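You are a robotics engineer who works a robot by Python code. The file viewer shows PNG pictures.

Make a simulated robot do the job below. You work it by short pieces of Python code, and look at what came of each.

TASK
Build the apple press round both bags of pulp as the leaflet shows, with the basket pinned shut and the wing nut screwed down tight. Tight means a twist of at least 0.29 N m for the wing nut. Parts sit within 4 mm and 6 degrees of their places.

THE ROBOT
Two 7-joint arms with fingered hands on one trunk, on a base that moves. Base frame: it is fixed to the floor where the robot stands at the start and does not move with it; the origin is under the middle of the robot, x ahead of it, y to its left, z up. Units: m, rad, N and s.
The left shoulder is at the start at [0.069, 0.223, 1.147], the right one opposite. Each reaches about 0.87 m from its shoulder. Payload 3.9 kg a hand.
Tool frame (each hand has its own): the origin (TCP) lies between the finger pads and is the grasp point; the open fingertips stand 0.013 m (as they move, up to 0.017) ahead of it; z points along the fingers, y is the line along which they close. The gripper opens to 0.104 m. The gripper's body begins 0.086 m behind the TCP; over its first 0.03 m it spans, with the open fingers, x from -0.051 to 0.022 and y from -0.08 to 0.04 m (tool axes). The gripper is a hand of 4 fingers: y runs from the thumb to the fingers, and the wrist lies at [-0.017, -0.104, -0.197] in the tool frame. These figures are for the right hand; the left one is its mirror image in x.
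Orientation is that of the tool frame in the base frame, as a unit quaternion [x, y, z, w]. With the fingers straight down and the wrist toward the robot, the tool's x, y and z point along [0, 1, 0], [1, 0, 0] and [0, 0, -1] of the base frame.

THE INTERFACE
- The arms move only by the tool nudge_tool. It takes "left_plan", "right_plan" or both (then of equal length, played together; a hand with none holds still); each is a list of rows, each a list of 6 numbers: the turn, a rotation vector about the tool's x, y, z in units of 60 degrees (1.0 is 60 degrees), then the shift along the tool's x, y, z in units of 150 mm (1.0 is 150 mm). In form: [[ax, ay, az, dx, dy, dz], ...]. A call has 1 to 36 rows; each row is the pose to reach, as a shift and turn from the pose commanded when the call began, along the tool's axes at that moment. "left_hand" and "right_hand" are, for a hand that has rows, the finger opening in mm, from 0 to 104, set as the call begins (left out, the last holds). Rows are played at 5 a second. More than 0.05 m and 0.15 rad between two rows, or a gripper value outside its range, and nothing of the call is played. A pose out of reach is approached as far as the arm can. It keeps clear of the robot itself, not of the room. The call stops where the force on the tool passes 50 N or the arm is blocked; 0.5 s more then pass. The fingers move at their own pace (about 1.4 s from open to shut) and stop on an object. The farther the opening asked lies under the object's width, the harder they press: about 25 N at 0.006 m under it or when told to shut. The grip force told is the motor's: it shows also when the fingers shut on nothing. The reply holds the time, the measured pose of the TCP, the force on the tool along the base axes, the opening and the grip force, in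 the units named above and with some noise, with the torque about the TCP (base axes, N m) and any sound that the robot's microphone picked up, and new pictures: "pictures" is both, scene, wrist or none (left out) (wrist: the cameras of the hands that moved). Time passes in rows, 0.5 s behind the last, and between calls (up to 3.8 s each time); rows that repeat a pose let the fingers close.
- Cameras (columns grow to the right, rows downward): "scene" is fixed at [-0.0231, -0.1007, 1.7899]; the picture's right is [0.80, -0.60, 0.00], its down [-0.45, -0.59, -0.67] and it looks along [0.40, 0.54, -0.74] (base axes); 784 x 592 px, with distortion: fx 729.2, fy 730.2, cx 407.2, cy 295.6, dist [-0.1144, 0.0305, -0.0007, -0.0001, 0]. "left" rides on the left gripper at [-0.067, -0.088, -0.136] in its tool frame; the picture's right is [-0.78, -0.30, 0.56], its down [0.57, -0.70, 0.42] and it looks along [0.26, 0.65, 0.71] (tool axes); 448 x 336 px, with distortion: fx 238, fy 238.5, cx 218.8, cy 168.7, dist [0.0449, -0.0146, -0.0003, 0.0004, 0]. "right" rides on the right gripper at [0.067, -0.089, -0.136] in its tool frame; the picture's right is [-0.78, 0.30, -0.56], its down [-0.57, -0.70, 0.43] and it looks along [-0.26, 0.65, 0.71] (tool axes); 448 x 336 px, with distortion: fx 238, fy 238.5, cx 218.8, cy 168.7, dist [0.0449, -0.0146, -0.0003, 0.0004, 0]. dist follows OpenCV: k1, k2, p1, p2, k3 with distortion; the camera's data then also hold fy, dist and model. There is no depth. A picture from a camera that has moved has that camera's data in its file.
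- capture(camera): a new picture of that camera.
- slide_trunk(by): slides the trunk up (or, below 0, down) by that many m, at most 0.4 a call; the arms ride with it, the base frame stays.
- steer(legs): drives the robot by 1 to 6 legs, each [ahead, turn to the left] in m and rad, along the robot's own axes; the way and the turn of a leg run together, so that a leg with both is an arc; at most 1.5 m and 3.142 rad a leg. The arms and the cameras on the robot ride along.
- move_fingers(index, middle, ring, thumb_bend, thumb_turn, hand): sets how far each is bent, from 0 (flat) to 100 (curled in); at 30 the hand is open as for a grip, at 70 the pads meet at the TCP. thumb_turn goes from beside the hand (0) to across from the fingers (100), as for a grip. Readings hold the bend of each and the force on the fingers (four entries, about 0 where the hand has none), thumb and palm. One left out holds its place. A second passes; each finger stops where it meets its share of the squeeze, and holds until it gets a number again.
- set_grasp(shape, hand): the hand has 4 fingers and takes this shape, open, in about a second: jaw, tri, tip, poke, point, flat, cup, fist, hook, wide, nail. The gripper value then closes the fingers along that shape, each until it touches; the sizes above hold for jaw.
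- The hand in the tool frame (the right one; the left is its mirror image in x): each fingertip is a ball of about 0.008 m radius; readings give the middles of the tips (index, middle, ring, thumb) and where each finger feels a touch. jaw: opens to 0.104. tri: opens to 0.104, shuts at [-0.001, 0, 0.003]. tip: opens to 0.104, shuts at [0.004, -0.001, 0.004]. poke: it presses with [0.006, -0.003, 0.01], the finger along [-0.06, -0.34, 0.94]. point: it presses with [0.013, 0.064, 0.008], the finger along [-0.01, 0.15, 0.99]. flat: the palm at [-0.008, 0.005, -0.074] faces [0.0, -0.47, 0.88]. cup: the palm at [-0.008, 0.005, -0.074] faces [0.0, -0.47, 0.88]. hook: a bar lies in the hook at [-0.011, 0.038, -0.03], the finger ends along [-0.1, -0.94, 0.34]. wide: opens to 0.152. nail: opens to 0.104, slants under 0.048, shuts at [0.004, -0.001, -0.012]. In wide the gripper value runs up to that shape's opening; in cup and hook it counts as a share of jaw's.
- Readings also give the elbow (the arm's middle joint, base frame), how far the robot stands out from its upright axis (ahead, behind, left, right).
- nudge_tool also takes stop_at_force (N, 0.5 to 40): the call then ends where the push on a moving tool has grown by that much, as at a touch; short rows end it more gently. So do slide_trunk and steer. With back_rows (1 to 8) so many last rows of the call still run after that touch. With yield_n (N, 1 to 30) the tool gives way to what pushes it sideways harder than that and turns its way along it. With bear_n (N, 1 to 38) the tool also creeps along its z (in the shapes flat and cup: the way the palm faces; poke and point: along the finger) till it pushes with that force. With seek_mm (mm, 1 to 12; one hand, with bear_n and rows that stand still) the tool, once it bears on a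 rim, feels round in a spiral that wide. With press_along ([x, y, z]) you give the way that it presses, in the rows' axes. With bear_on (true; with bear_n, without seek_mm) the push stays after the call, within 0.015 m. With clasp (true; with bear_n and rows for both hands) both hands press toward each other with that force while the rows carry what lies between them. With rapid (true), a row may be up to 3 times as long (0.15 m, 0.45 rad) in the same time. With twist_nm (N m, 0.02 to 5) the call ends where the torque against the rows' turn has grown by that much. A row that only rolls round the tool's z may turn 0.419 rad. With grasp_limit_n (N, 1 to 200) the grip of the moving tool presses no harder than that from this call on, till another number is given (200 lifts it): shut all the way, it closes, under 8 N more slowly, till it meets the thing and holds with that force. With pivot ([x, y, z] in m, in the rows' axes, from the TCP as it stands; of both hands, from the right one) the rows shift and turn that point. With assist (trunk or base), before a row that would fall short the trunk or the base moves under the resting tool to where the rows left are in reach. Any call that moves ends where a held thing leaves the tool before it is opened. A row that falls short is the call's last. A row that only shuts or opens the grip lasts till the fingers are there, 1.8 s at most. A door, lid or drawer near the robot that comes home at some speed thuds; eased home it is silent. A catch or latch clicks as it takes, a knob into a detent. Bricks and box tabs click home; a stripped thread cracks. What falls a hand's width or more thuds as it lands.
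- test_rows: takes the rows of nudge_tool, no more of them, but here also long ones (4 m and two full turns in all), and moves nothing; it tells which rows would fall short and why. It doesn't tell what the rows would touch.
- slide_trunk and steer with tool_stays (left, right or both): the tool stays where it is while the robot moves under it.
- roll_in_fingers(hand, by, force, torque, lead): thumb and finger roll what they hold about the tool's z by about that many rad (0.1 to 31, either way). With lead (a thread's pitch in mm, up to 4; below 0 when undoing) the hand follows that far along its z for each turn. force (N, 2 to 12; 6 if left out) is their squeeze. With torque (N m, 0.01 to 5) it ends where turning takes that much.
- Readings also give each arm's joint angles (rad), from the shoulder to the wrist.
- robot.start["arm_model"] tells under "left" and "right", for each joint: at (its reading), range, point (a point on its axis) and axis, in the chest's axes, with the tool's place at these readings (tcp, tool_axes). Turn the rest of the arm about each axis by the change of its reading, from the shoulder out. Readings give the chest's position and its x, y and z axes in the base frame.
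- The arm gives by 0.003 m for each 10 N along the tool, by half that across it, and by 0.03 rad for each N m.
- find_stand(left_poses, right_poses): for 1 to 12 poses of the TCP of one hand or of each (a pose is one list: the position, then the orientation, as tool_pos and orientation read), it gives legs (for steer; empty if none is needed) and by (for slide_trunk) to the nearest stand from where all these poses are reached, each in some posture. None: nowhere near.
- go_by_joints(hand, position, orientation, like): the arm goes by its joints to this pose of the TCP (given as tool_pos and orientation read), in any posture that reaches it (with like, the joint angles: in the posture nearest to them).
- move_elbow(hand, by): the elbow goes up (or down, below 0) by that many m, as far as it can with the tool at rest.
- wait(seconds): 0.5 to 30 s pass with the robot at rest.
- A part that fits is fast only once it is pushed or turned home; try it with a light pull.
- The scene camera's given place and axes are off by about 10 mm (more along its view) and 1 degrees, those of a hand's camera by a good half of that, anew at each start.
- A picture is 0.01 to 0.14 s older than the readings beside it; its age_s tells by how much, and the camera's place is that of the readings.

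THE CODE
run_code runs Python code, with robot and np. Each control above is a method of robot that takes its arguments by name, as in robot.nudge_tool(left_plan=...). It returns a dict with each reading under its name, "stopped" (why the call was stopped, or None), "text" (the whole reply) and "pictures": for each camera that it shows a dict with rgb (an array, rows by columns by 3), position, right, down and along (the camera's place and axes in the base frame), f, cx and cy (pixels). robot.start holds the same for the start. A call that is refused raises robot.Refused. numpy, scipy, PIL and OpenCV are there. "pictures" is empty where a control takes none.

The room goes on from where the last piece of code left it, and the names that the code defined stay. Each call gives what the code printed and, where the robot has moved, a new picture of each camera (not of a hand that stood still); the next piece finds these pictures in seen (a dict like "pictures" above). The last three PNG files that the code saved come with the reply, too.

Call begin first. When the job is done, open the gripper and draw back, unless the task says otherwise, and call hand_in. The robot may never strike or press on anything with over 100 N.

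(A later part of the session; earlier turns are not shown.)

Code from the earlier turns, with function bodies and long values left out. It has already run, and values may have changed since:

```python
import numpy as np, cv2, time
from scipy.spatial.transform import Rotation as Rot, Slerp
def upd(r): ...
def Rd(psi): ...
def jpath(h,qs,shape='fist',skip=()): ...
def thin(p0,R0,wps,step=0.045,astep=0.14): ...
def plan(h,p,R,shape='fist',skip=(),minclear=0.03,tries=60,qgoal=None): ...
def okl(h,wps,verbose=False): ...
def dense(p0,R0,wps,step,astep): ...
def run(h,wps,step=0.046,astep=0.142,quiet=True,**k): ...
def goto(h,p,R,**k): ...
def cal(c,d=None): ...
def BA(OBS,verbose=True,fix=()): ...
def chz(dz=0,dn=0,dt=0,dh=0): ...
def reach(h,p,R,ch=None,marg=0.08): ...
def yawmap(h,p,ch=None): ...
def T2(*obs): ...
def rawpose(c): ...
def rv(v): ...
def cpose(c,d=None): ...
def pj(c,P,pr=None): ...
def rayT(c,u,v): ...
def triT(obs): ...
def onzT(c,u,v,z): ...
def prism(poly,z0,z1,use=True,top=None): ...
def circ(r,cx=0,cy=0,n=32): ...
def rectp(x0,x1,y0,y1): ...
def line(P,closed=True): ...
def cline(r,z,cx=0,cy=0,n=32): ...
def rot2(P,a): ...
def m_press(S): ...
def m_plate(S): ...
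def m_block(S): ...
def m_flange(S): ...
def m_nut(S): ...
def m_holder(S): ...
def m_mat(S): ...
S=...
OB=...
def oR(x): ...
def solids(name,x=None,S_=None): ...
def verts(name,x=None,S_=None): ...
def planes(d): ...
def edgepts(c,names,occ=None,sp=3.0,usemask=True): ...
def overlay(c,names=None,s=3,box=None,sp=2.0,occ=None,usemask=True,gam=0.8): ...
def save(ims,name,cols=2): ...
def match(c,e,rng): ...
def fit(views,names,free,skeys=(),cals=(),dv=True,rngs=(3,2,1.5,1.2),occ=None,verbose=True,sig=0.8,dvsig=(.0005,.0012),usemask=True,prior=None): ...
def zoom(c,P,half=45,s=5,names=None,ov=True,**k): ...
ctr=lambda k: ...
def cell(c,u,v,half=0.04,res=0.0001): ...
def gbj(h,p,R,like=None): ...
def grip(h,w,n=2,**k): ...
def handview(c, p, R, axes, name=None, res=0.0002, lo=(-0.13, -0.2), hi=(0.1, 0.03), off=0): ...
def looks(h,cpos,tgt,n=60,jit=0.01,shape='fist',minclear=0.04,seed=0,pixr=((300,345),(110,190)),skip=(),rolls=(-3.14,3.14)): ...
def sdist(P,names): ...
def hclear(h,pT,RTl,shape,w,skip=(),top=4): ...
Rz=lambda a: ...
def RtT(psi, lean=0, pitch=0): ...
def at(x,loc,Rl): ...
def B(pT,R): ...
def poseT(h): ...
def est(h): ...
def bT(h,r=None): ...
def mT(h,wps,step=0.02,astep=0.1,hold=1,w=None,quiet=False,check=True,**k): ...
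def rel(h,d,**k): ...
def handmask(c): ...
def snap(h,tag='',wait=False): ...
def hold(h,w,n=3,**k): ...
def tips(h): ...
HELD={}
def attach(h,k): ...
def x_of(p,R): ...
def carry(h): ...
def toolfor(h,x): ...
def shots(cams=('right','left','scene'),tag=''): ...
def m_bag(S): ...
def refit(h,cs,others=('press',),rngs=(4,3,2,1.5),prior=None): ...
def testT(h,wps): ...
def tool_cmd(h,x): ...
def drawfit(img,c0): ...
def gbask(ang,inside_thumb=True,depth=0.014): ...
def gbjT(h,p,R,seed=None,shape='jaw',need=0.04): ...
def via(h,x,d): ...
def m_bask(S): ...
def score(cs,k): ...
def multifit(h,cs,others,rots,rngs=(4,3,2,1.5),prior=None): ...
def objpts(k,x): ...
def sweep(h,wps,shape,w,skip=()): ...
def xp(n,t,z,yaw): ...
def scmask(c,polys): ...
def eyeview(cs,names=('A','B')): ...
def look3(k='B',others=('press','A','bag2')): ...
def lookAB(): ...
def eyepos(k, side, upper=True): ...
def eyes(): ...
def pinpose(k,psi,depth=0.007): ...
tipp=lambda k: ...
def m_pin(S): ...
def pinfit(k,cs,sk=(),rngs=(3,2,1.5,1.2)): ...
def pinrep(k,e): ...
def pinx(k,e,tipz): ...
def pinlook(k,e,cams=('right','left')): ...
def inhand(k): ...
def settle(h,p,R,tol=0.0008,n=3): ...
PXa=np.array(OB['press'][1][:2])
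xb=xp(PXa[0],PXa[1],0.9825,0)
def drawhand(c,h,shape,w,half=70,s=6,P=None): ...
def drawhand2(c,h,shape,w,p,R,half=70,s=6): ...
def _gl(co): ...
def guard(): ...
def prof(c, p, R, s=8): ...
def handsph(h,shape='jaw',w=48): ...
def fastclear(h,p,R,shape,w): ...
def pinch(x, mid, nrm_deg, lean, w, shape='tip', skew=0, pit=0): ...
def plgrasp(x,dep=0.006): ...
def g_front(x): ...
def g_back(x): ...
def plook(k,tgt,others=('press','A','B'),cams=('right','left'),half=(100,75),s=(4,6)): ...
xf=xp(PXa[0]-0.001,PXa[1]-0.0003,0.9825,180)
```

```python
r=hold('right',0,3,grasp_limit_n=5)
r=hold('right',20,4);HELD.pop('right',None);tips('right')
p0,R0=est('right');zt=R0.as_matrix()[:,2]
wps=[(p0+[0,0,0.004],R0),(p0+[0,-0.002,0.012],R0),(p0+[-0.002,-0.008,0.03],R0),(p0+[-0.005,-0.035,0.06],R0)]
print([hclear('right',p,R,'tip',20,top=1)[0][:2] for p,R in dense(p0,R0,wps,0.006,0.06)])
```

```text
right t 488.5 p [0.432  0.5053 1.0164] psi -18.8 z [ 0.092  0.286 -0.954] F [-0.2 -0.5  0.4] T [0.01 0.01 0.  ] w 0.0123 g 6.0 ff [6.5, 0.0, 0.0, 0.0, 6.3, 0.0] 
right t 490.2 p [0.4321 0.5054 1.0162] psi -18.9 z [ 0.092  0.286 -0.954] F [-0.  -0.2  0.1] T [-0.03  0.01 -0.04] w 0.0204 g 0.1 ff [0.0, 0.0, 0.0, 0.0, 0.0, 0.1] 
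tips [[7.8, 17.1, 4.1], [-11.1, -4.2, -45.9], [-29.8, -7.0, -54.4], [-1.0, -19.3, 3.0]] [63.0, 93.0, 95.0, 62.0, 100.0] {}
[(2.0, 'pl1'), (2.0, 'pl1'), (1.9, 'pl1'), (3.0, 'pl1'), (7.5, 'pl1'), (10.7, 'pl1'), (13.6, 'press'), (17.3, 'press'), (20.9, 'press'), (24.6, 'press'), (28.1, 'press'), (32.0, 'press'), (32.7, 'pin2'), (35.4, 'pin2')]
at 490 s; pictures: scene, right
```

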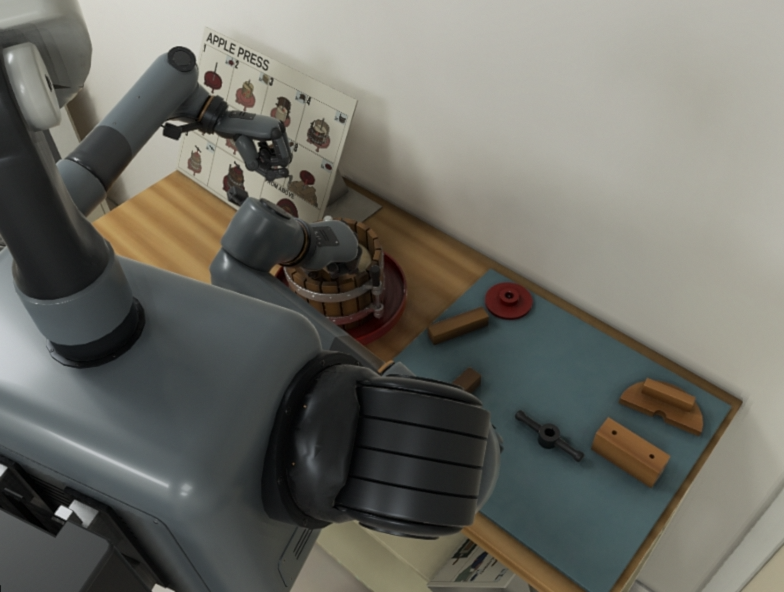

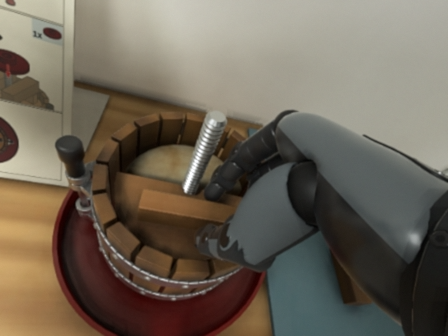

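```python
r=mT('right',wps,step=0.004,hold=2,stop_at_force=4)
cs=shots(('right','left'))
fit(cs,['pl1','press','A','B'],{'pl1':range(6)},rngs=(4,3,2,1.5),prior=[.003,.003,.003,.05,.1,.1])
save([zoom(c,OB['pl1'][1][:3],hh,ss,names=['pl1','press']) for c,hh,ss in zip(cs,(100,75),(4,6))],'a.png',2)
```

```text
right t 495.0 p [0.4292 0.4697 1.0758] psi -18.9 z [ 0.092  0.286 -0.954] F [0.7 0.1 0.1] T [ 0.01 -0.   -0.03] w 0.0204 g 0.1 ff [0.0, 0.1, 0.1, 0.1, 0.0, 0.1] 
n 3102 median|e| 0.39
  pl1 [0.4647 0.5225 0.9865] [176.6  -0.2  -0.4] sd [0.11, 0.16, 0.21, 0.15, 0.21, 0.21]
at 496 s; pictures: scene, right, a.png
```

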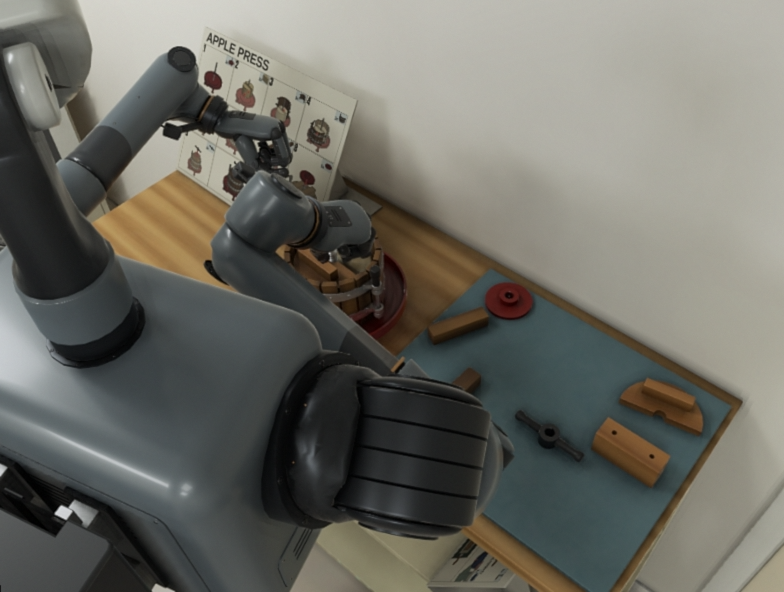

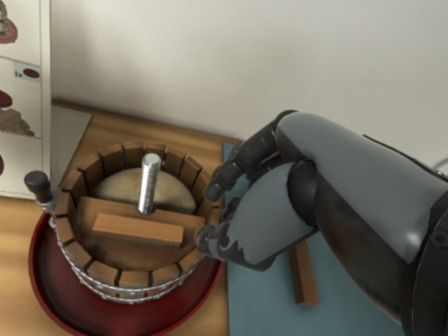

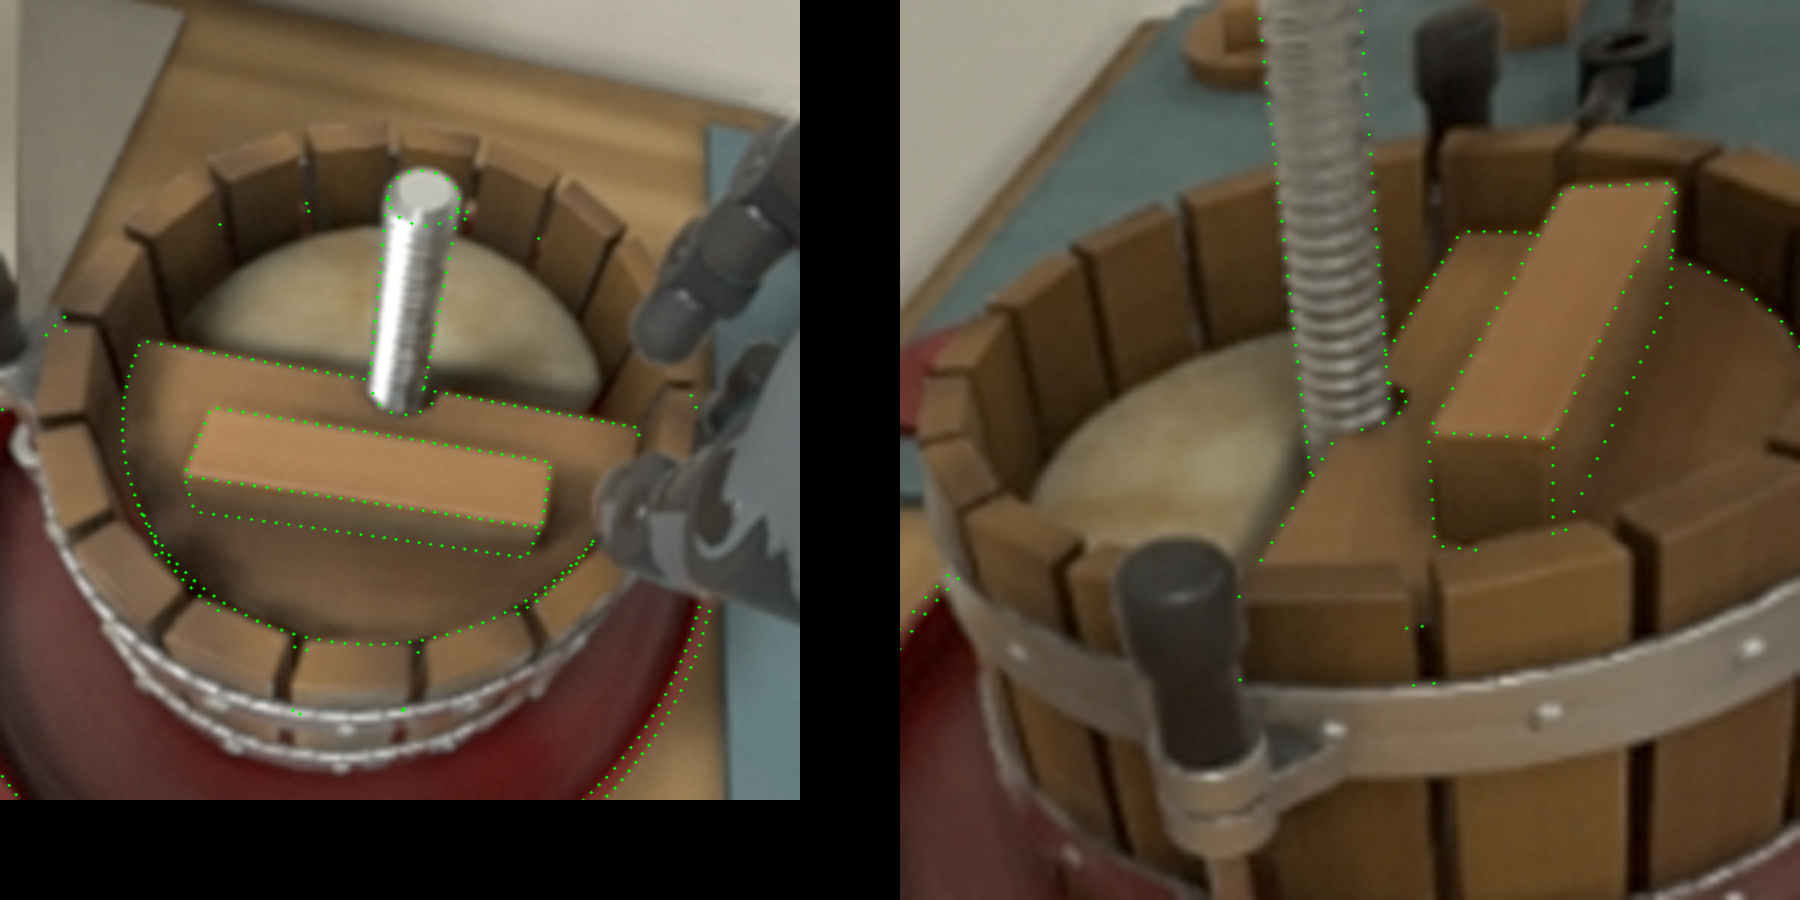

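```python
xf[2]=xb[2]=0.9863
pg,Rg=pinch(OB['pl1'][1],[S['cX'],0.015,S['cH']-0.006],180,15,16,'tip',-2.5,-2)
p0,R0=est('right')
wps=[(pg+[0,-0.008,0.03],Rg),(pg+[0,-0.001,0.014],Rg)]
print([hclear('right',p,R,'tip',22,top=1)[0][:2] for p,R in dense(p0,R0,wps+[(pg,Rg)],0.006,0.06)])
r=mT('right',wps,step=0.005,hold=2,w=23,stop_at_force=3)
settle('right',*wps[-1])
r=mT('right',[tuple(est('right')[:1])+(Rg,)] if False else [(est('right')[0]+pg-poseT('right')[0],Rg)],step=0.002,hold=2,stop_at_force=2)
print(pg)
cs=shots(('right','left'));tips('right')
save([zoom(c,pg,hh,ss,names=['pl1','press']) for c,hh,ss in zip(cs,(70,60),(6,7))],'a.png',2)
```

```text
[(32.5, 'pin2'), (31.3, 'pin2'), (28.6, 'press'), (24.8, 'press'), (21.2, 'press'), (17.7, 'press'), (13.9, 'pl1'), (10.3, 'pl1'), (5.0, 'pl1'), (3.7, 'pl1'), (3.8, 'pl1'), (3.2, 'B'), (0.2, 'B')]
right t 498.7 p [0.4303 0.5052 1.0273] psi -20.9 z [ 0.102  0.243 -0.965] F [-0.4 -0.1 -0.8] T [-0.01  0.    0.  ] w 0.023 g 0.0 ff [0.0, 0.0, 0.1, 0.0, 0.0, 0.0] 
right t 500.9 p [0.4319 0.504  1.0301] psi -20.9 z [ 0.102  0.243 -0.965] F [-0.  -0.1  0.1] T [-0.03 -0.   -0.01] w 0.023 g 0.1 ff [0.0, 0.1, 0.1, 0.0, 0.1, 0.0] 
right t 503.1 p [0.4286 0.5039 1.0154] psi -20.9 z [ 0.102  0.243 -0.965] F [ 1.4 -0.9 -0.2] T [ 0.01 -0.02 -0.02] w 0.0229 g 0.0 ff [0.0, 0.1, 0.1, 0.0, 0.4, 0.0] 
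[0.4304 0.505  1.016 ]
tips [[7.7, 18.5, 4.1], [-11.1, -4.2, -45.9], [-29.8, -7.0, -54.4], [-0.6, -19.7, 3.3]] [62.0, 93.0, 95.0, 62.0, 100.0] {'right_touch': [None, None, None, [-0.0059, -0.0284, -0.0015]]}
at 504 s; pictures: scene, right, a.png
```

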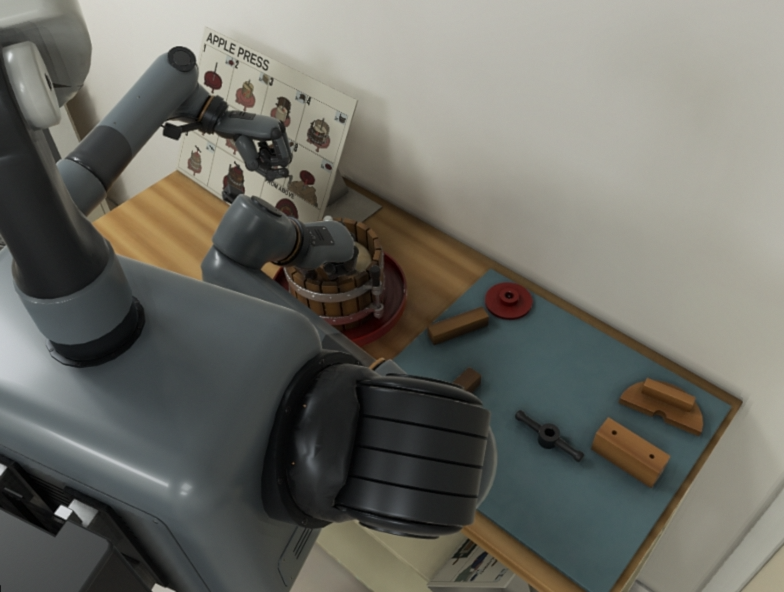

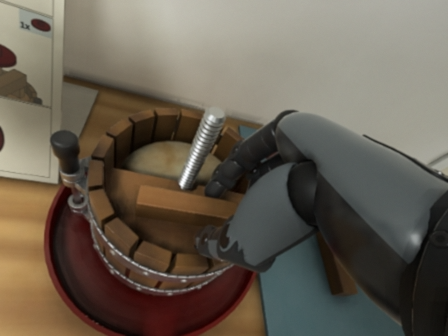

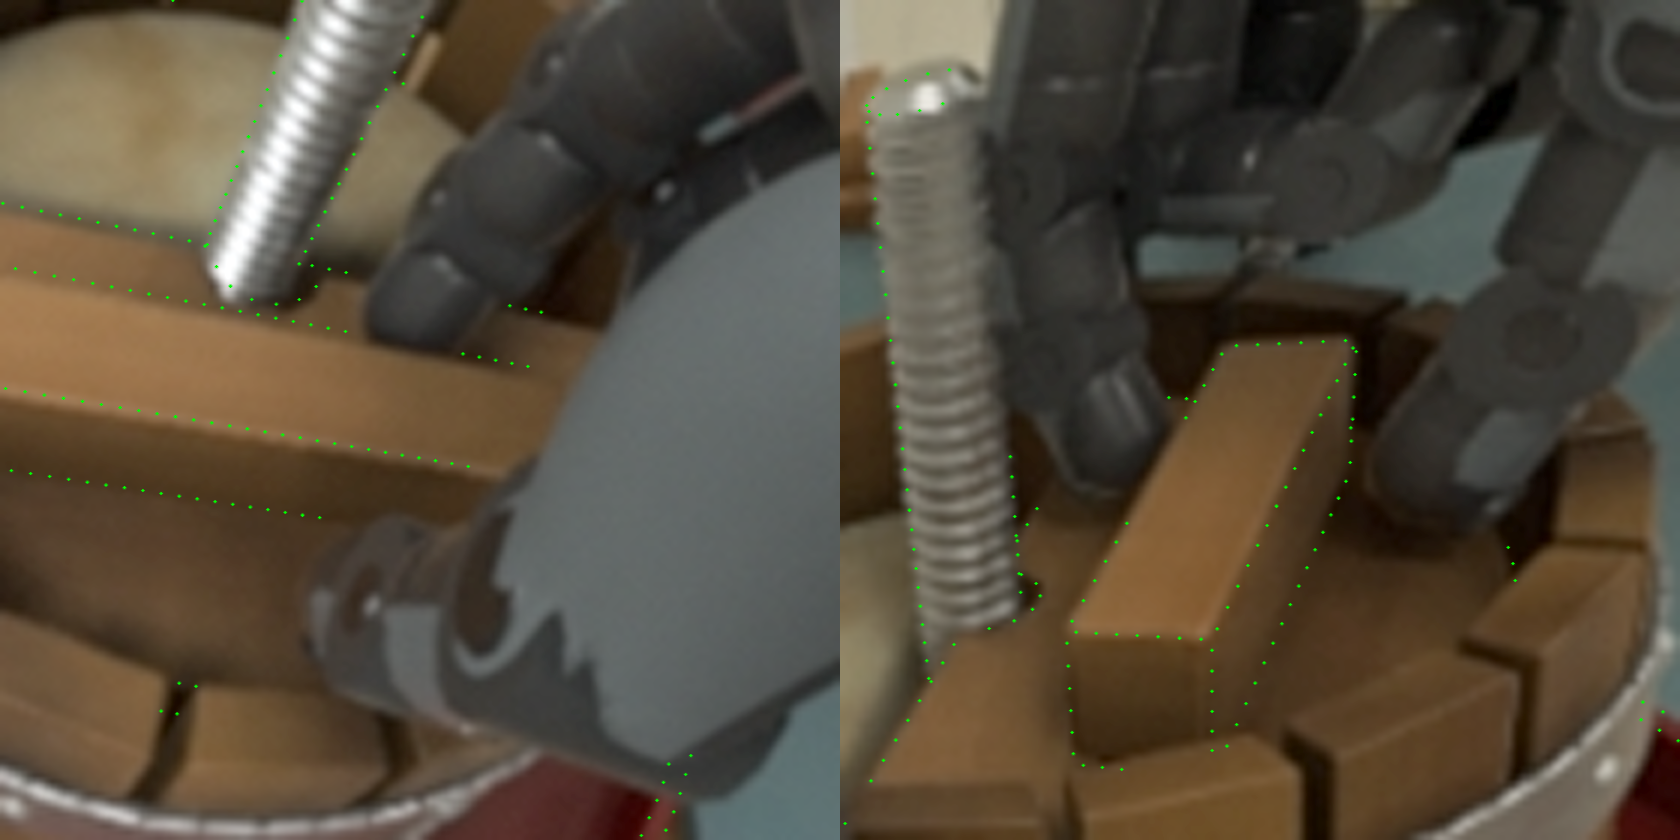

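```python
r=rel('right',[0.0015,0.001,0.0005],step=0.001,hold=2,stop_at_force=2)
r=hold('right',0,8,grasp_limit_n=5);tips('right')
attach('right','pl1')
r=rel('right',[0,0,0.003],step=0.001,hold=2,stop_at_force=3)
cs=plook('pl1',xf)
```

```text
right t 504.6 p [0.4304 0.5058 1.0169] psi -20.9 z [ 0.102  0.243 -0.965] F [-1.  -0.4 -0.4] T [-0.01  0.02  0.  ] w 0.0229 g 0.0 ff [0.0, 0.0, 0.0, 0.0, 0.0, 0.0] 
right t 507.0 p [0.4304 0.506  1.0168] psi -20.9 z [ 0.102  0.243 -0.965] F [1.1 0.2 0.3] T [-0.02 -0.01 -0.05] w 0.0124 g 5.1 ff [4.1, 0.1, 0.1, 0.0, 3.9, 0.1] 
tips [[7.5, 13.1, 3.6], [-11.6, -1.7, -55.1], [-30.3, -4.6, -62.7], [0.1, -14.0, 2.6]] [66.0, 100.0, 100.0, 65.0, 100.0] {'right_touch': [[0.0058, 0.0083, 0.0033], None, None, [0.0018, -0.0075, 0.0029]]}
right t 508.3 p [0.4298 0.5057 1.0194] psi -20.8 z [ 0.104  0.244 -0.964] F [-0.2  0.4 -1.5] T [-0.03  0.03  0.  ] w 0.0122 g 5.1 ff [4.3, 0.0, 0.0, 0.0, 4.4, 0.0] 
n 2885 median|e| 0.37
  pl1 [0.4634 0.5233 0.9889] [176.9  -2.4  -2.1] sd [0.2, 0.25, 0.39, 0.26, 0.3, 0.43]
err mm [-0.7 -1.2  2.6] yaw -3.1 tilt [-2.4 -2.1]
at 509 s; pictures: scene, right, a.png
```

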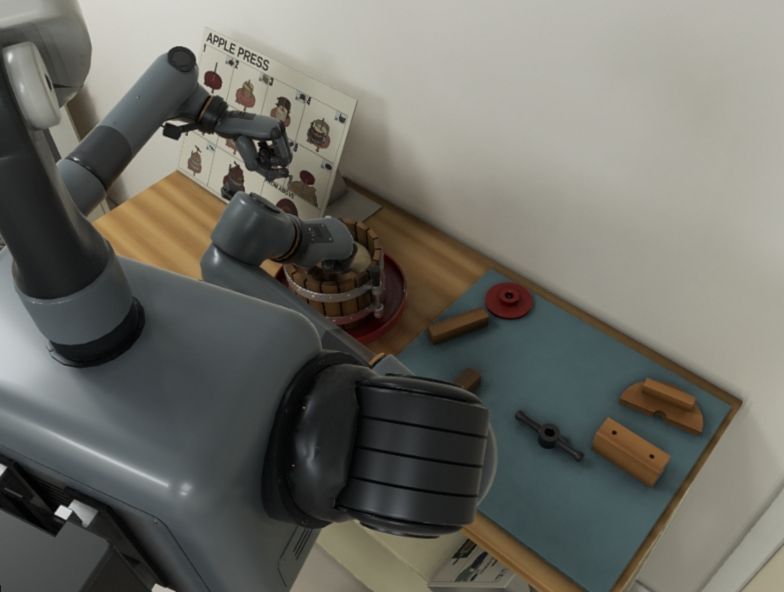

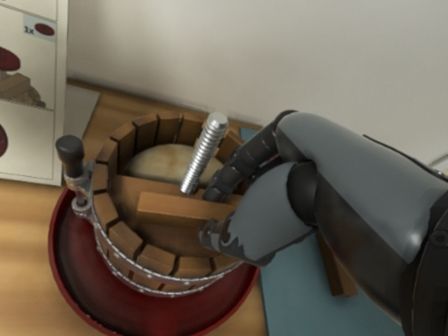

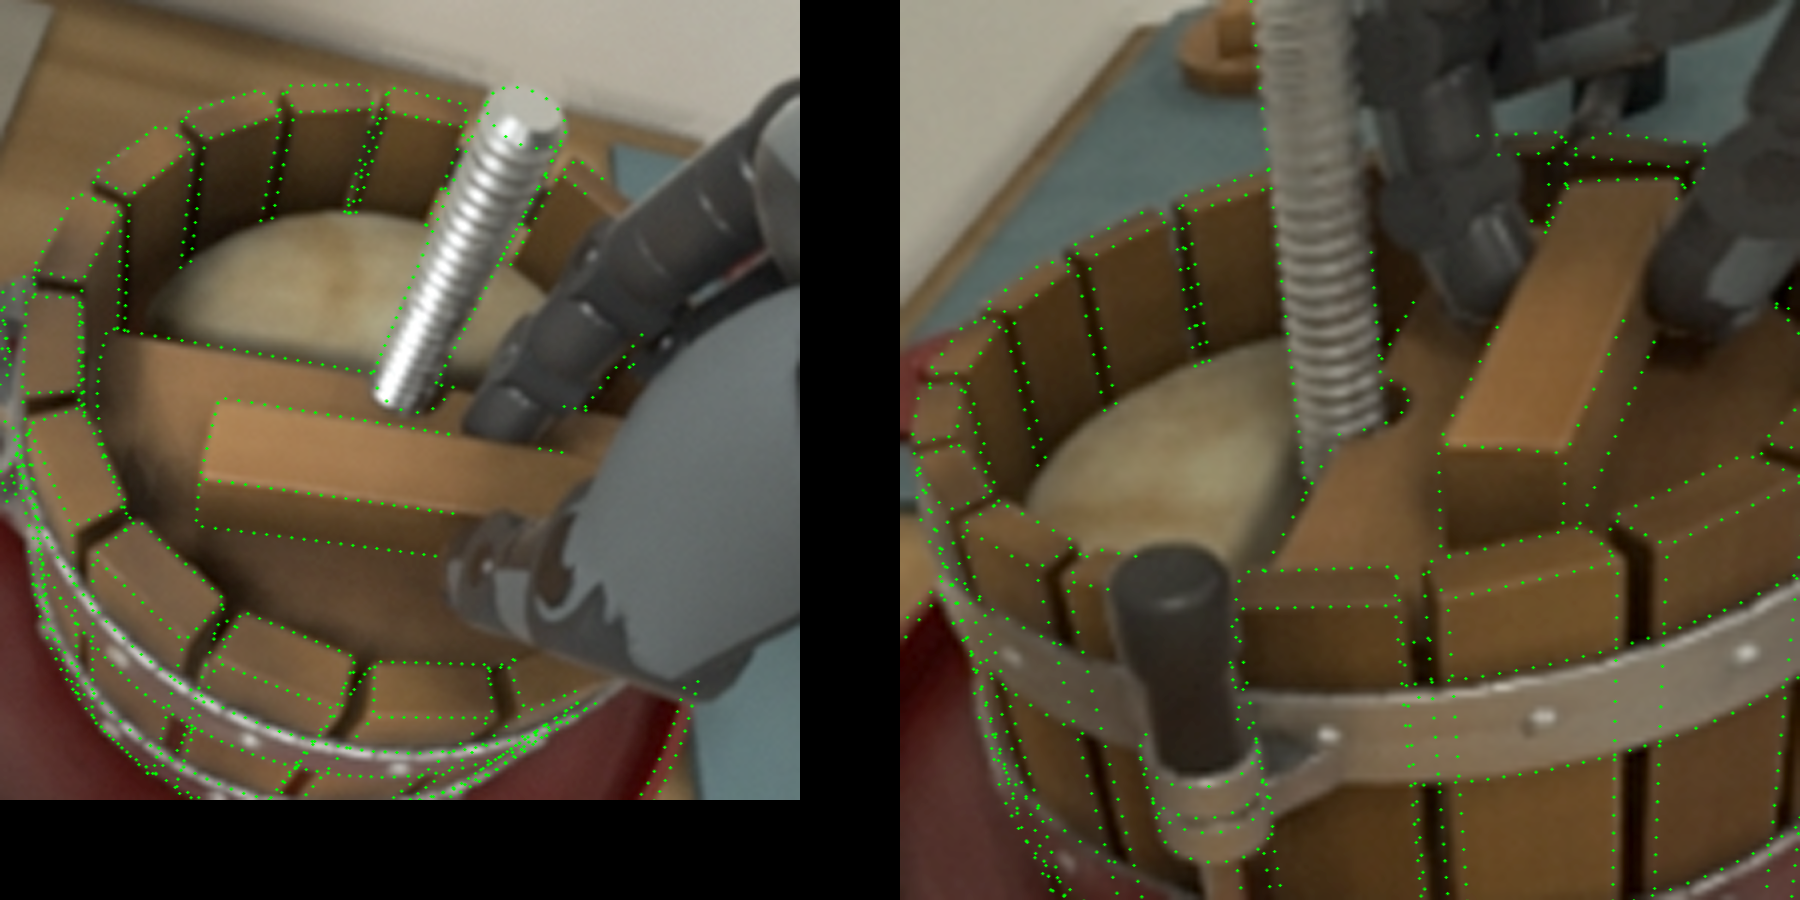

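```python
guard();upd(robot.wait(seconds=0.5));bT('right');print(HELD.keys(),OB['pl1'][1])
p0,R0=est('right');xo=OB['pl1'][1].copy();dR=Rot.from_rotvec([0,0,np.radians(4.0)])
pn=xo[:3]+dR.apply(p0-xo[:3])+[0.0003,0.0012,0]
r=mT('right',[(pn,dR*R0)],step=0.001,astep=0.015,hold=3,stop_at_force=2.5)
cs=plook('pl1',xf)
```

```text
right t 509.3 p [0.4298 0.5057 1.0193] psi -20.9 z [ 0.102  0.243 -0.965] F [-0.1 -0.8 -0.8] T [0.01 0.05 0.  ] w 0.0115 g 5.1 ff [4.2, 0.0, 0.0, 0.1, 4.3, 0.1] 
dict_keys(['right']) [ 0.4634  0.5233  0.9889  3.087  -0.0425 -0.0362]
right t 511.1 p [0.4315 0.5046 1.0198] psi -16.7 z [ 0.084  0.248 -0.965] F [ 0.8  1.  -0.8] T [-0.02  0.08 -0.03] w 0.0116 g 5.2 ff [4.8, 0.1, 0.0, 0.1, 4.8, 0.0] 
n 2899 median|e| 0.36
  pl1 [0.4637 0.5232 0.9883] [-179.6   -2.9   -0.5] sd [0.14, 0.23, 0.25, 0.2, 0.28, 0.24]
err mm [-0.3 -1.3  2. ] yaw 0.4 tilt [-2.9 -0.5]
at 512 s; pictures: scene, right, a.png
```

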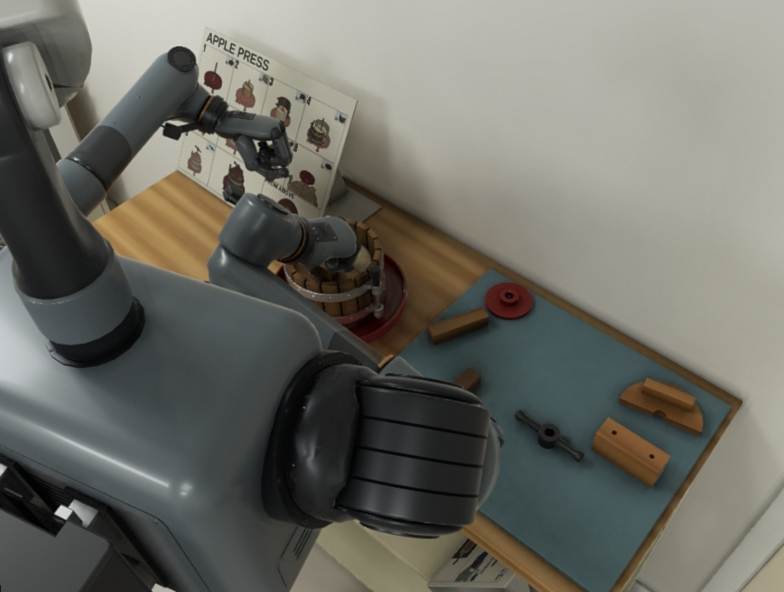

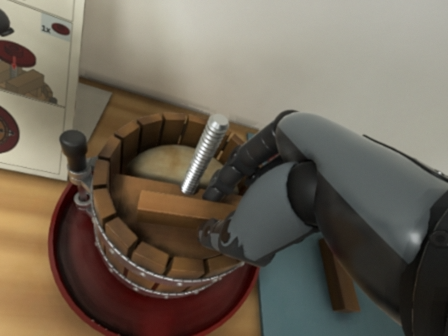

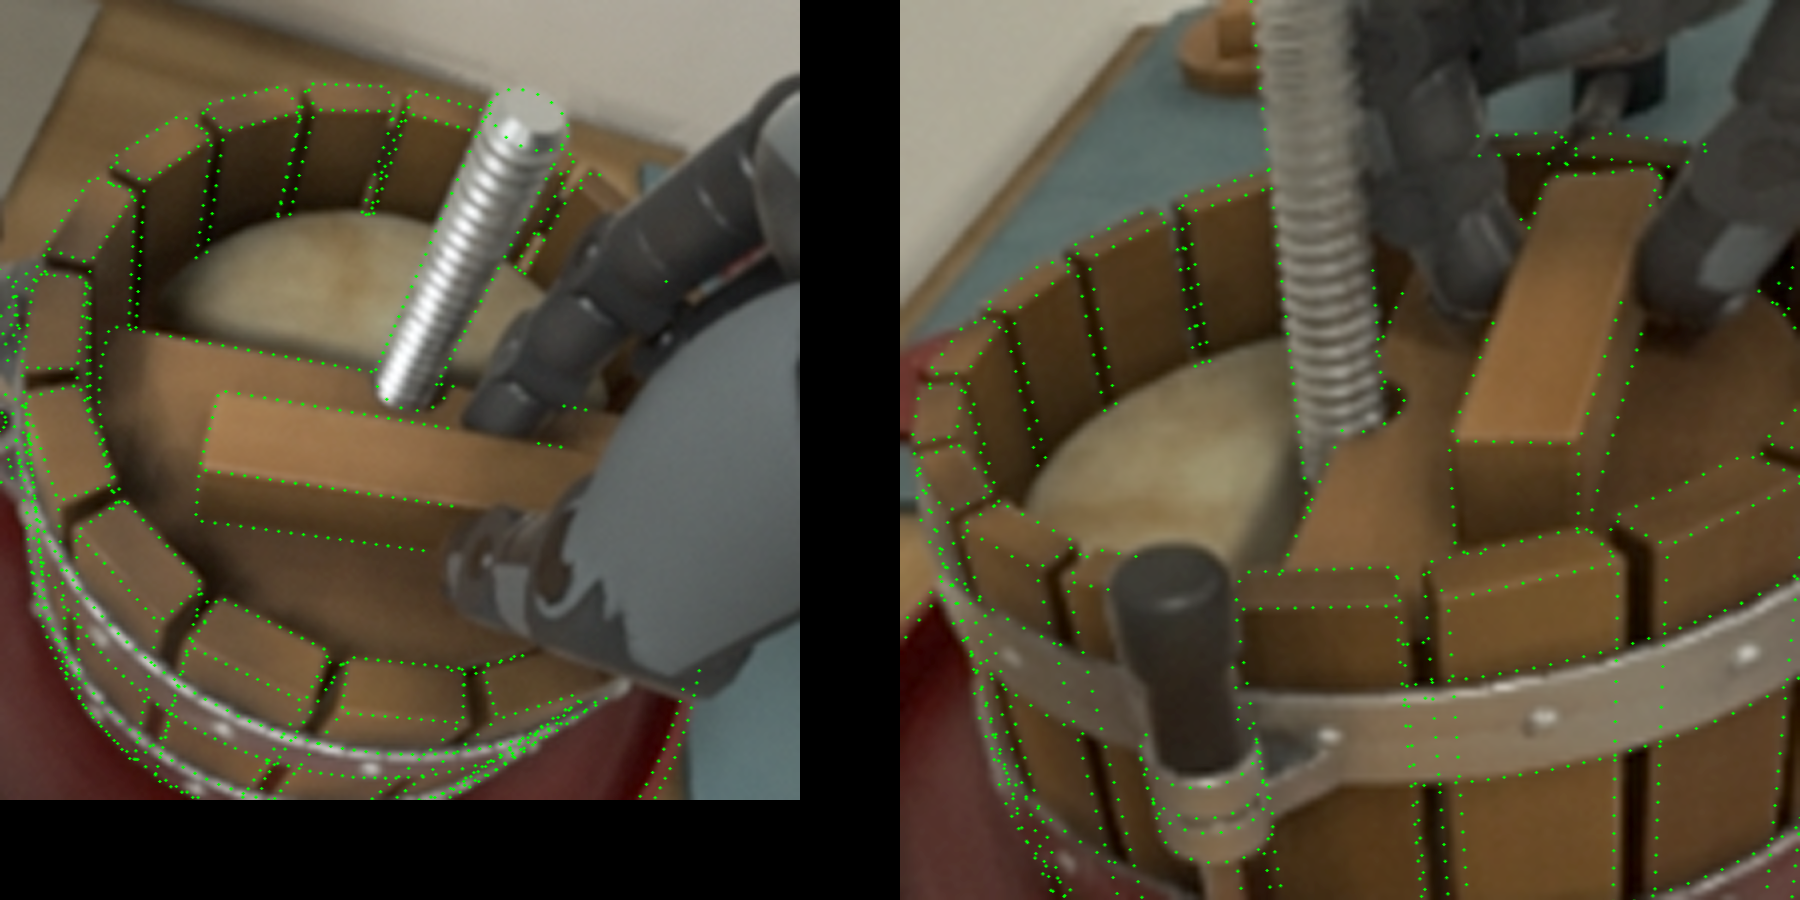

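```python
p0,R0=est('right');xo=OB['pl1'][1].copy();dR=Rot.from_rotvec([0,0,np.radians(0.8)])
pn=xo[:3]+dR.apply(p0-xo[:3])+[-0.0002,0.0012,0]
r=mT('right',[(pn,dR*R0),(pn+[0,0,-0.0035],dR*R0)],step=0.0007,astep=0.015,hold=2,stop_at_force=2)
r=hold('right',20,4);HELD.pop('right',None)
p0,R0=est('right')
wps=[(p0+[0,0,0.004],R0),(p0+[0,-0.002,0.012],R0),(p0+[-0.002,-0.008,0.03],R0),(p0+[-0.005,-0.035,0.06],R0)]
r=mT('right',wps,step=0.004,hold=2,stop_at_force=4)
OB['pl1'][1][2]=0.9863;OB['pl1'][1][4:]=0
cs=shots(('right','left'))
fit(cs,['pl1','press','A','B'],{'pl1':range(6),'A':(0,1,3),'B':(0,1,3)},rngs=(4,3,2,1.5),prior=[.003,.003,.003,.05,.1,.1])
save([zoom(c,OB['pl1'][1][:3],hh,ss,names=['pl1','press']) for c,hh,ss in zip(cs,(100,75),(4,6))],'a.png',2)
```

```text
right t 514.1 p [0.4313 0.5062 1.0163] psi -16.1 z [ 0.083  0.247 -0.966] F [ 0.4 -0.8  1.6] T [-0.   -0.01 -0.01] w 0.0117 g 5.3 ff [5.1, 0.2, 0.1, 0.0, 5.1, 0.0] STOP: stopped in row 10 (right hand): the force on the tool changed by as much as was asked; the commanded pose now lies on the row's line, as far along as the tool got
    ["stopped in row 10 (right hand): the force on the tool changed by as much as was asked; the commanded pose now lies on the row's line, as far along as the tool got"]
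right t 515.6 p [0.4314 0.5065 1.016 ] psi -16.1 z [ 0.083  0.247 -0.966] F [ 0.4  0.2 -0.8] T [-0.03  0.01  0.02] w 0.0197 g 0.0 ff [0.1, 0.0, 0.1, 0.1, 0.0, 0.0] 
right t 520.4 p [0.4263 0.4707 1.0763] psi -16.1 z [ 0.083  0.247 -0.966] F [-0.2  0.6  0.4] T [0.   0.05 0.05] w 0.0197 g 0.1 ff [0.0, 0.0, 0.0, 0.0, 0.1, 0.0] 
n 3092 median|e| 0.37
  pl1 [0.4634 0.5255 0.9863] [-178.9   -0.5   -0.6] sd [0.13, 0.18, 0.22, 0.15, 0.21, 0.21]
  A [0.4641 0.5238 0.9111] [1.4 0.  0. ] sd [0.11, 0.11, 0.08]
  B [0.4644 0.5236 0.911 ] [-178.2    0.     0. ] sd [0.07, 0.09, 0.07]
at 521 s; pictures: scene, right, a.png
```

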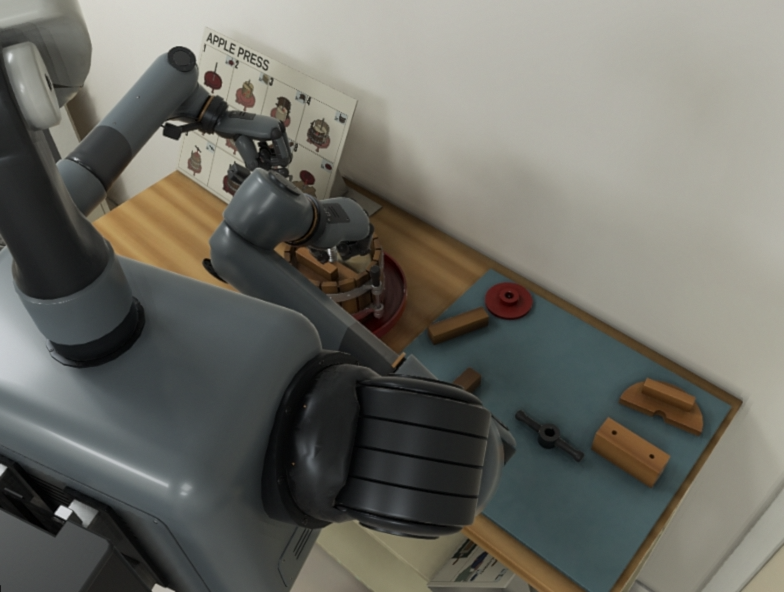

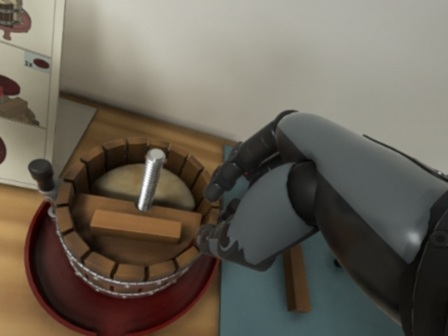

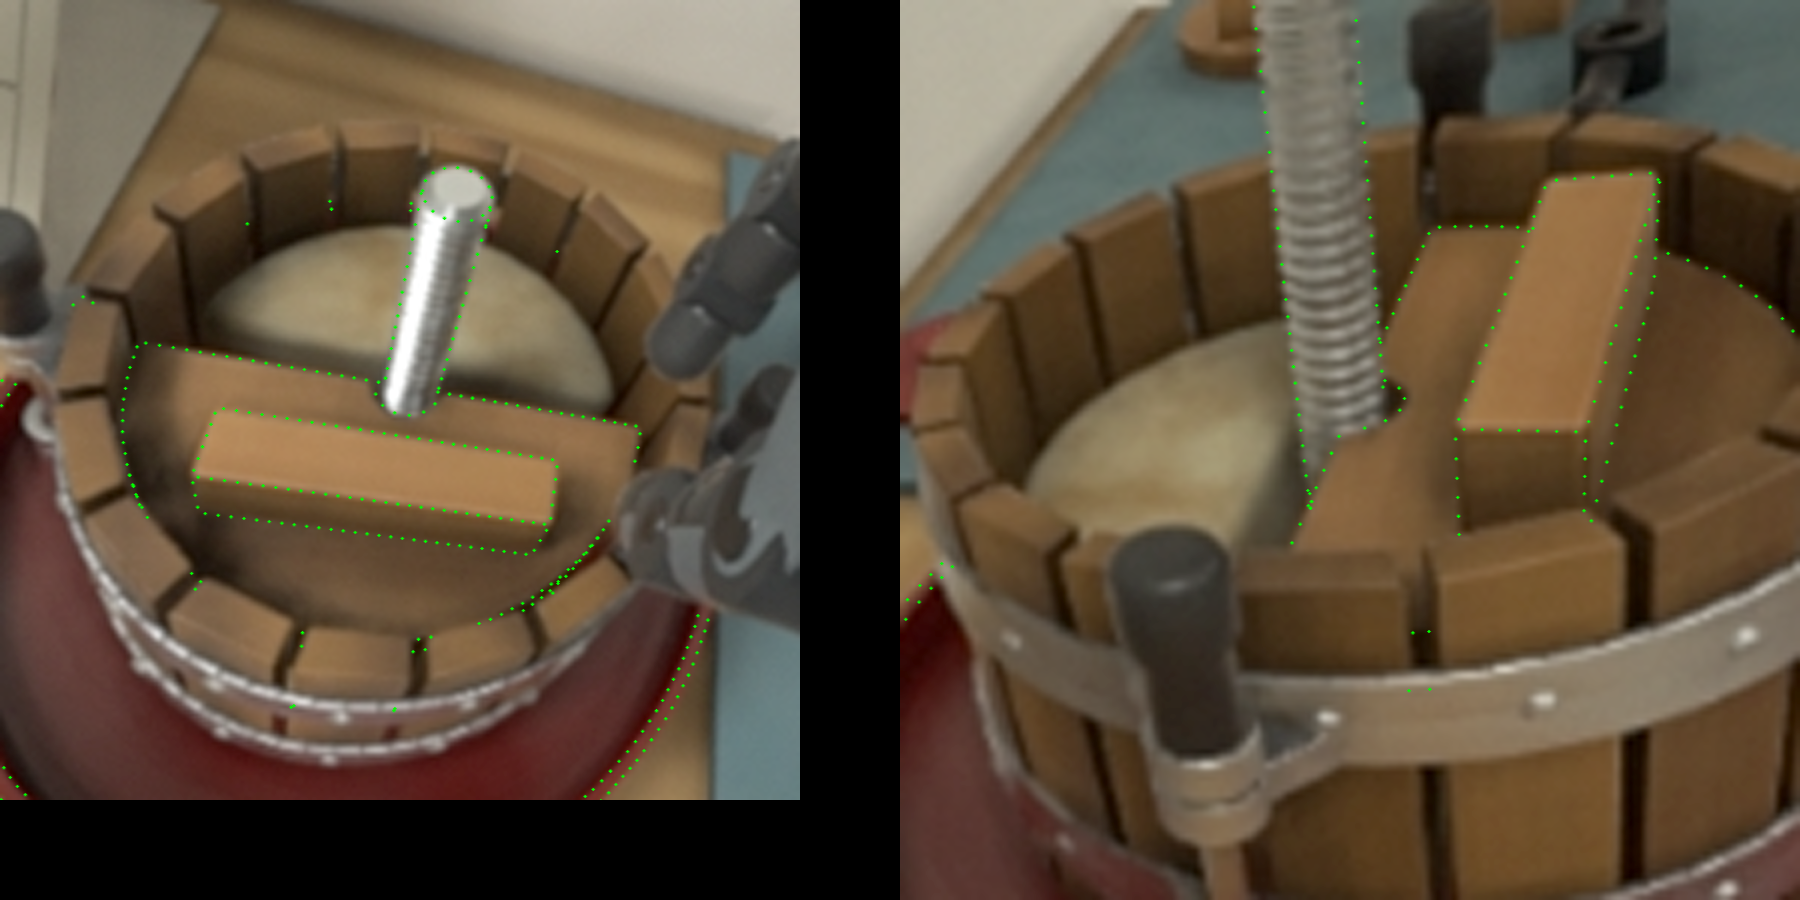

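```python
xb=xp(PXa[0]+0.0003,PXa[1]-0.0003,0.9863,1.0)
res=[]
for lean in (-10,-5,0,5,10):
  for dy in np.arange(0.008,0.021,0.002):
    p,R=pinch(xb,[S['cX'],dy,S['cH']-0.006],0,lean,16,'tip',-4.5,-2)
    res.append((min(fastclear('right',p,R,'tip',w) for w in (13,20)),lean,round(float(dy),3)))
res.sort(reverse=True);print(*res[:6],sep='\n')
def g_back(x): return pinch(x,[S['cX'],res[0][2],S['cH']-0.006],0,res[0][1],16,'tip',-4.5,-2)
pg,Rg=g_back(OB['pl2'][1]);p0,R0=est('right')
wps=[(np.array([0.45,0.38,1.08]),RtT(-12,10)),(np.array([0.6,0.1,1.04]),Rg),(pg+[0,0,0.10],Rg),(pg+[0,0,0.05],Rg)]
print(min(hclear('right',p,R,'tip',30)[0] for p,R in dense(p0,R0,wps,0.01,0.06)))
r=mT('right',wps,step=0.025,hold=2,w=30)
cs=shots(('right','scene'))
fit(cs[:1],['pl2','hold'],{'pl2':(0,1,3)},rngs=(3,2,1.5))
save([zoom(cs[0],OB['pl2'][1][:3],110,4,names=['pl2','hold'])],'a.png');guard()
```

```text
((3.0, 'wall', [10.0, 24.0, -3.0]), 0, 0.014)
((2.8, 'wall', [10.0, 22.0, -1.0]), 5, 0.016)
((2.6, 'wall', [10.0, 22.0, -1.0]), 0, 0.016)
((2.3, 'wall', [10.0, 22.0, -1.0]), 5, 0.018)
((2.3, 'sp', [-30.0, -6.0, -54.0]), -5, 0.012)
((2.0, 'sp', [1.0, -26.0, -16.0]), 0, 0.012)
(33.2, 'pl2', [0.0, -28.0, 8.0])
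right t 526.2 p [0.6432 0.024  0.9519] psi -7.5 z [ 0.067  0.006 -0.998] F [ 0.3 -0.5 -0.5] T [-0.01  0.04  0.02] w 0.0291 g 0.1 ff [0.1, 0.1, 0.1, 0.0, 0.0, 0.1] 
n 220 median|e| 0.2
  pl2 [0.6146 0.0077 0.8711] [11.2  0.   0. ] sd [0.59, 0.59, 0.14]
at 527 s; pictures: scene, right, a.png
```

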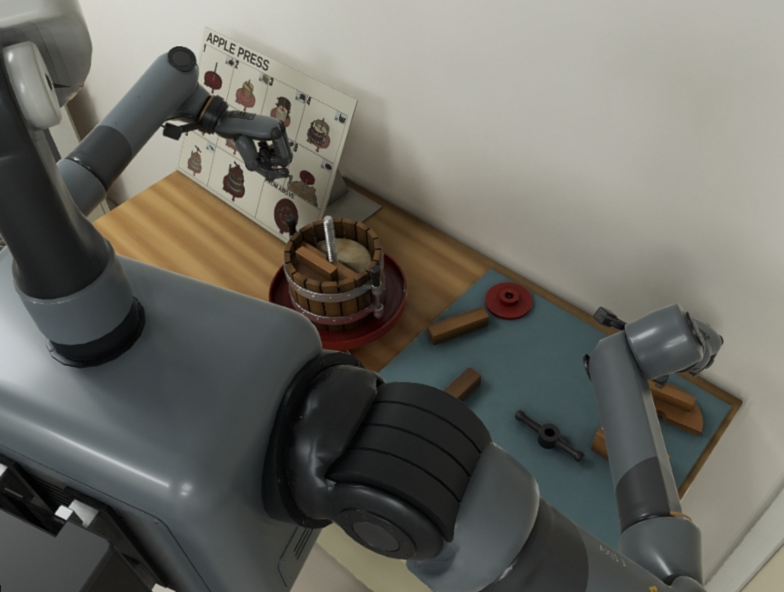

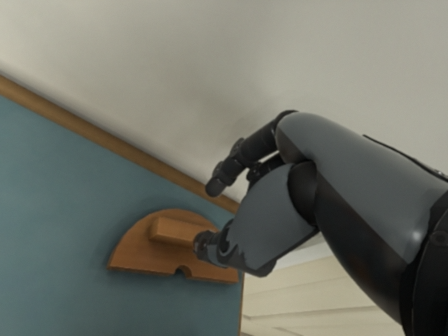

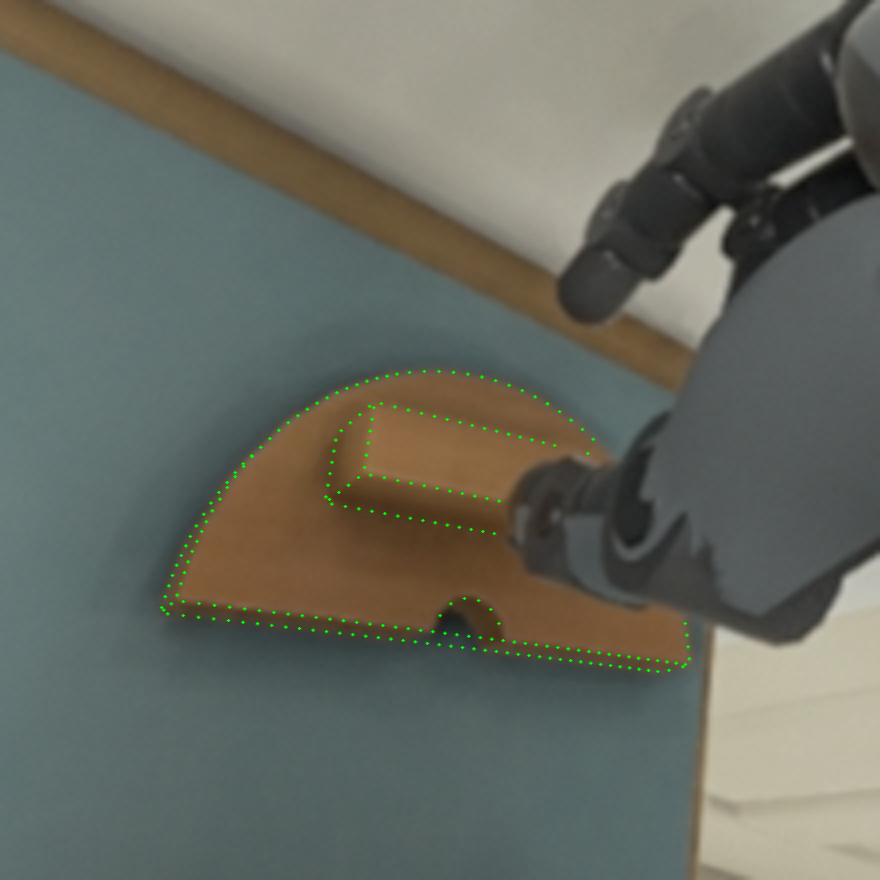

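```python
pg,Rg=g_back(OB['pl2'][1])
r=mT('right',[(pg+[0,0,0.02],Rg)],step=0.012,hold=1,quiet=True)
r=mT('right',[(pg,Rg)],step=0.004,hold=2,stop_at_force=3)
assert not r['stopped']
settle('right',pg,Rg);print(pg)
r=hold('right',0,8,grasp_limit_n=16);tips('right')
attach('right','pl2')
r=rel('right',[0,0,0.02],step=0.004,hold=3)
carry('right');cs=shots(('right',))
print(OB['pl2'][1])
refit('right',cs,others=('mat',))
save([zoom(cs[0],poseT('right')[0],110,4,names=['pl2','mat'])],'a.png')
```

```text
right t 529.5 p [0.6429 0.0232 0.9007] psi -7.5 z [ 0.072  0.009 -0.997] F [-0.4  0.5  0.3] T [-0.03  0.02 -0.02] w 0.0291 g 0.0 ff [0.1, 0.0, 0.0, 0.0, 0.1, 0.0] 
right t 531.6 p [0.6419 0.0236 0.9012] psi -7.6 z [ 0.07   0.008 -0.998] F [-0.6  0.1  0.3] T [ 0.01 -0.    0.  ] w 0.0291 g 0.0 ff [0.0, 0.1, 0.0, 0.0, 0.0, 0.1] 
[0.6422 0.0235 0.9019]
right t 534.5 p [0.6419 0.0236 0.9009] psi -7.6 z [ 0.07   0.008 -0.998] F [-0.  -0.2  0.2] T [ 0.02 -0.02  0.  ] w 0.0078 g 15.7 ff [15.6, 0.0, 0.1, 0.0, 15.6, 0.0] 
tips [[7.7, 10.1, 4.1], [-10.7, -1.9, -57.1], [-29.9, -4.6, -64.0], [-2.0, -15.3, 1.5]] [68.0, 100.0, 100.0, 65.0, 100.0] {'right_touch': [[0.005, 0.0052, 0.005], None, None, [-0.0002, -0.0104, 0.0033]]}
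right t 536.4 p [0.643  0.0248 0.9216] psi -7.5 z [ 0.069  0.01  -0.998] F [ 0.1  0.4 -1. ] T [ 0.01 -0.01 -0.03] w 0.0082 g 15.6 ff [16.5, 0.0, 0.1, 0.0, 16.5, 0.0] 
[0.6157 0.0089 0.8918 0.1973 0.0016 0.0011]
n 209 median|e| 0.29
  pl2 [0.6158 0.0069 0.8854] [ 9.2 -2.1 -0.1] sd [0.71, 0.6, 1.0, 0.35, 0.63, 0.72]
at 537 s; pictures: scene, right, a.png
```

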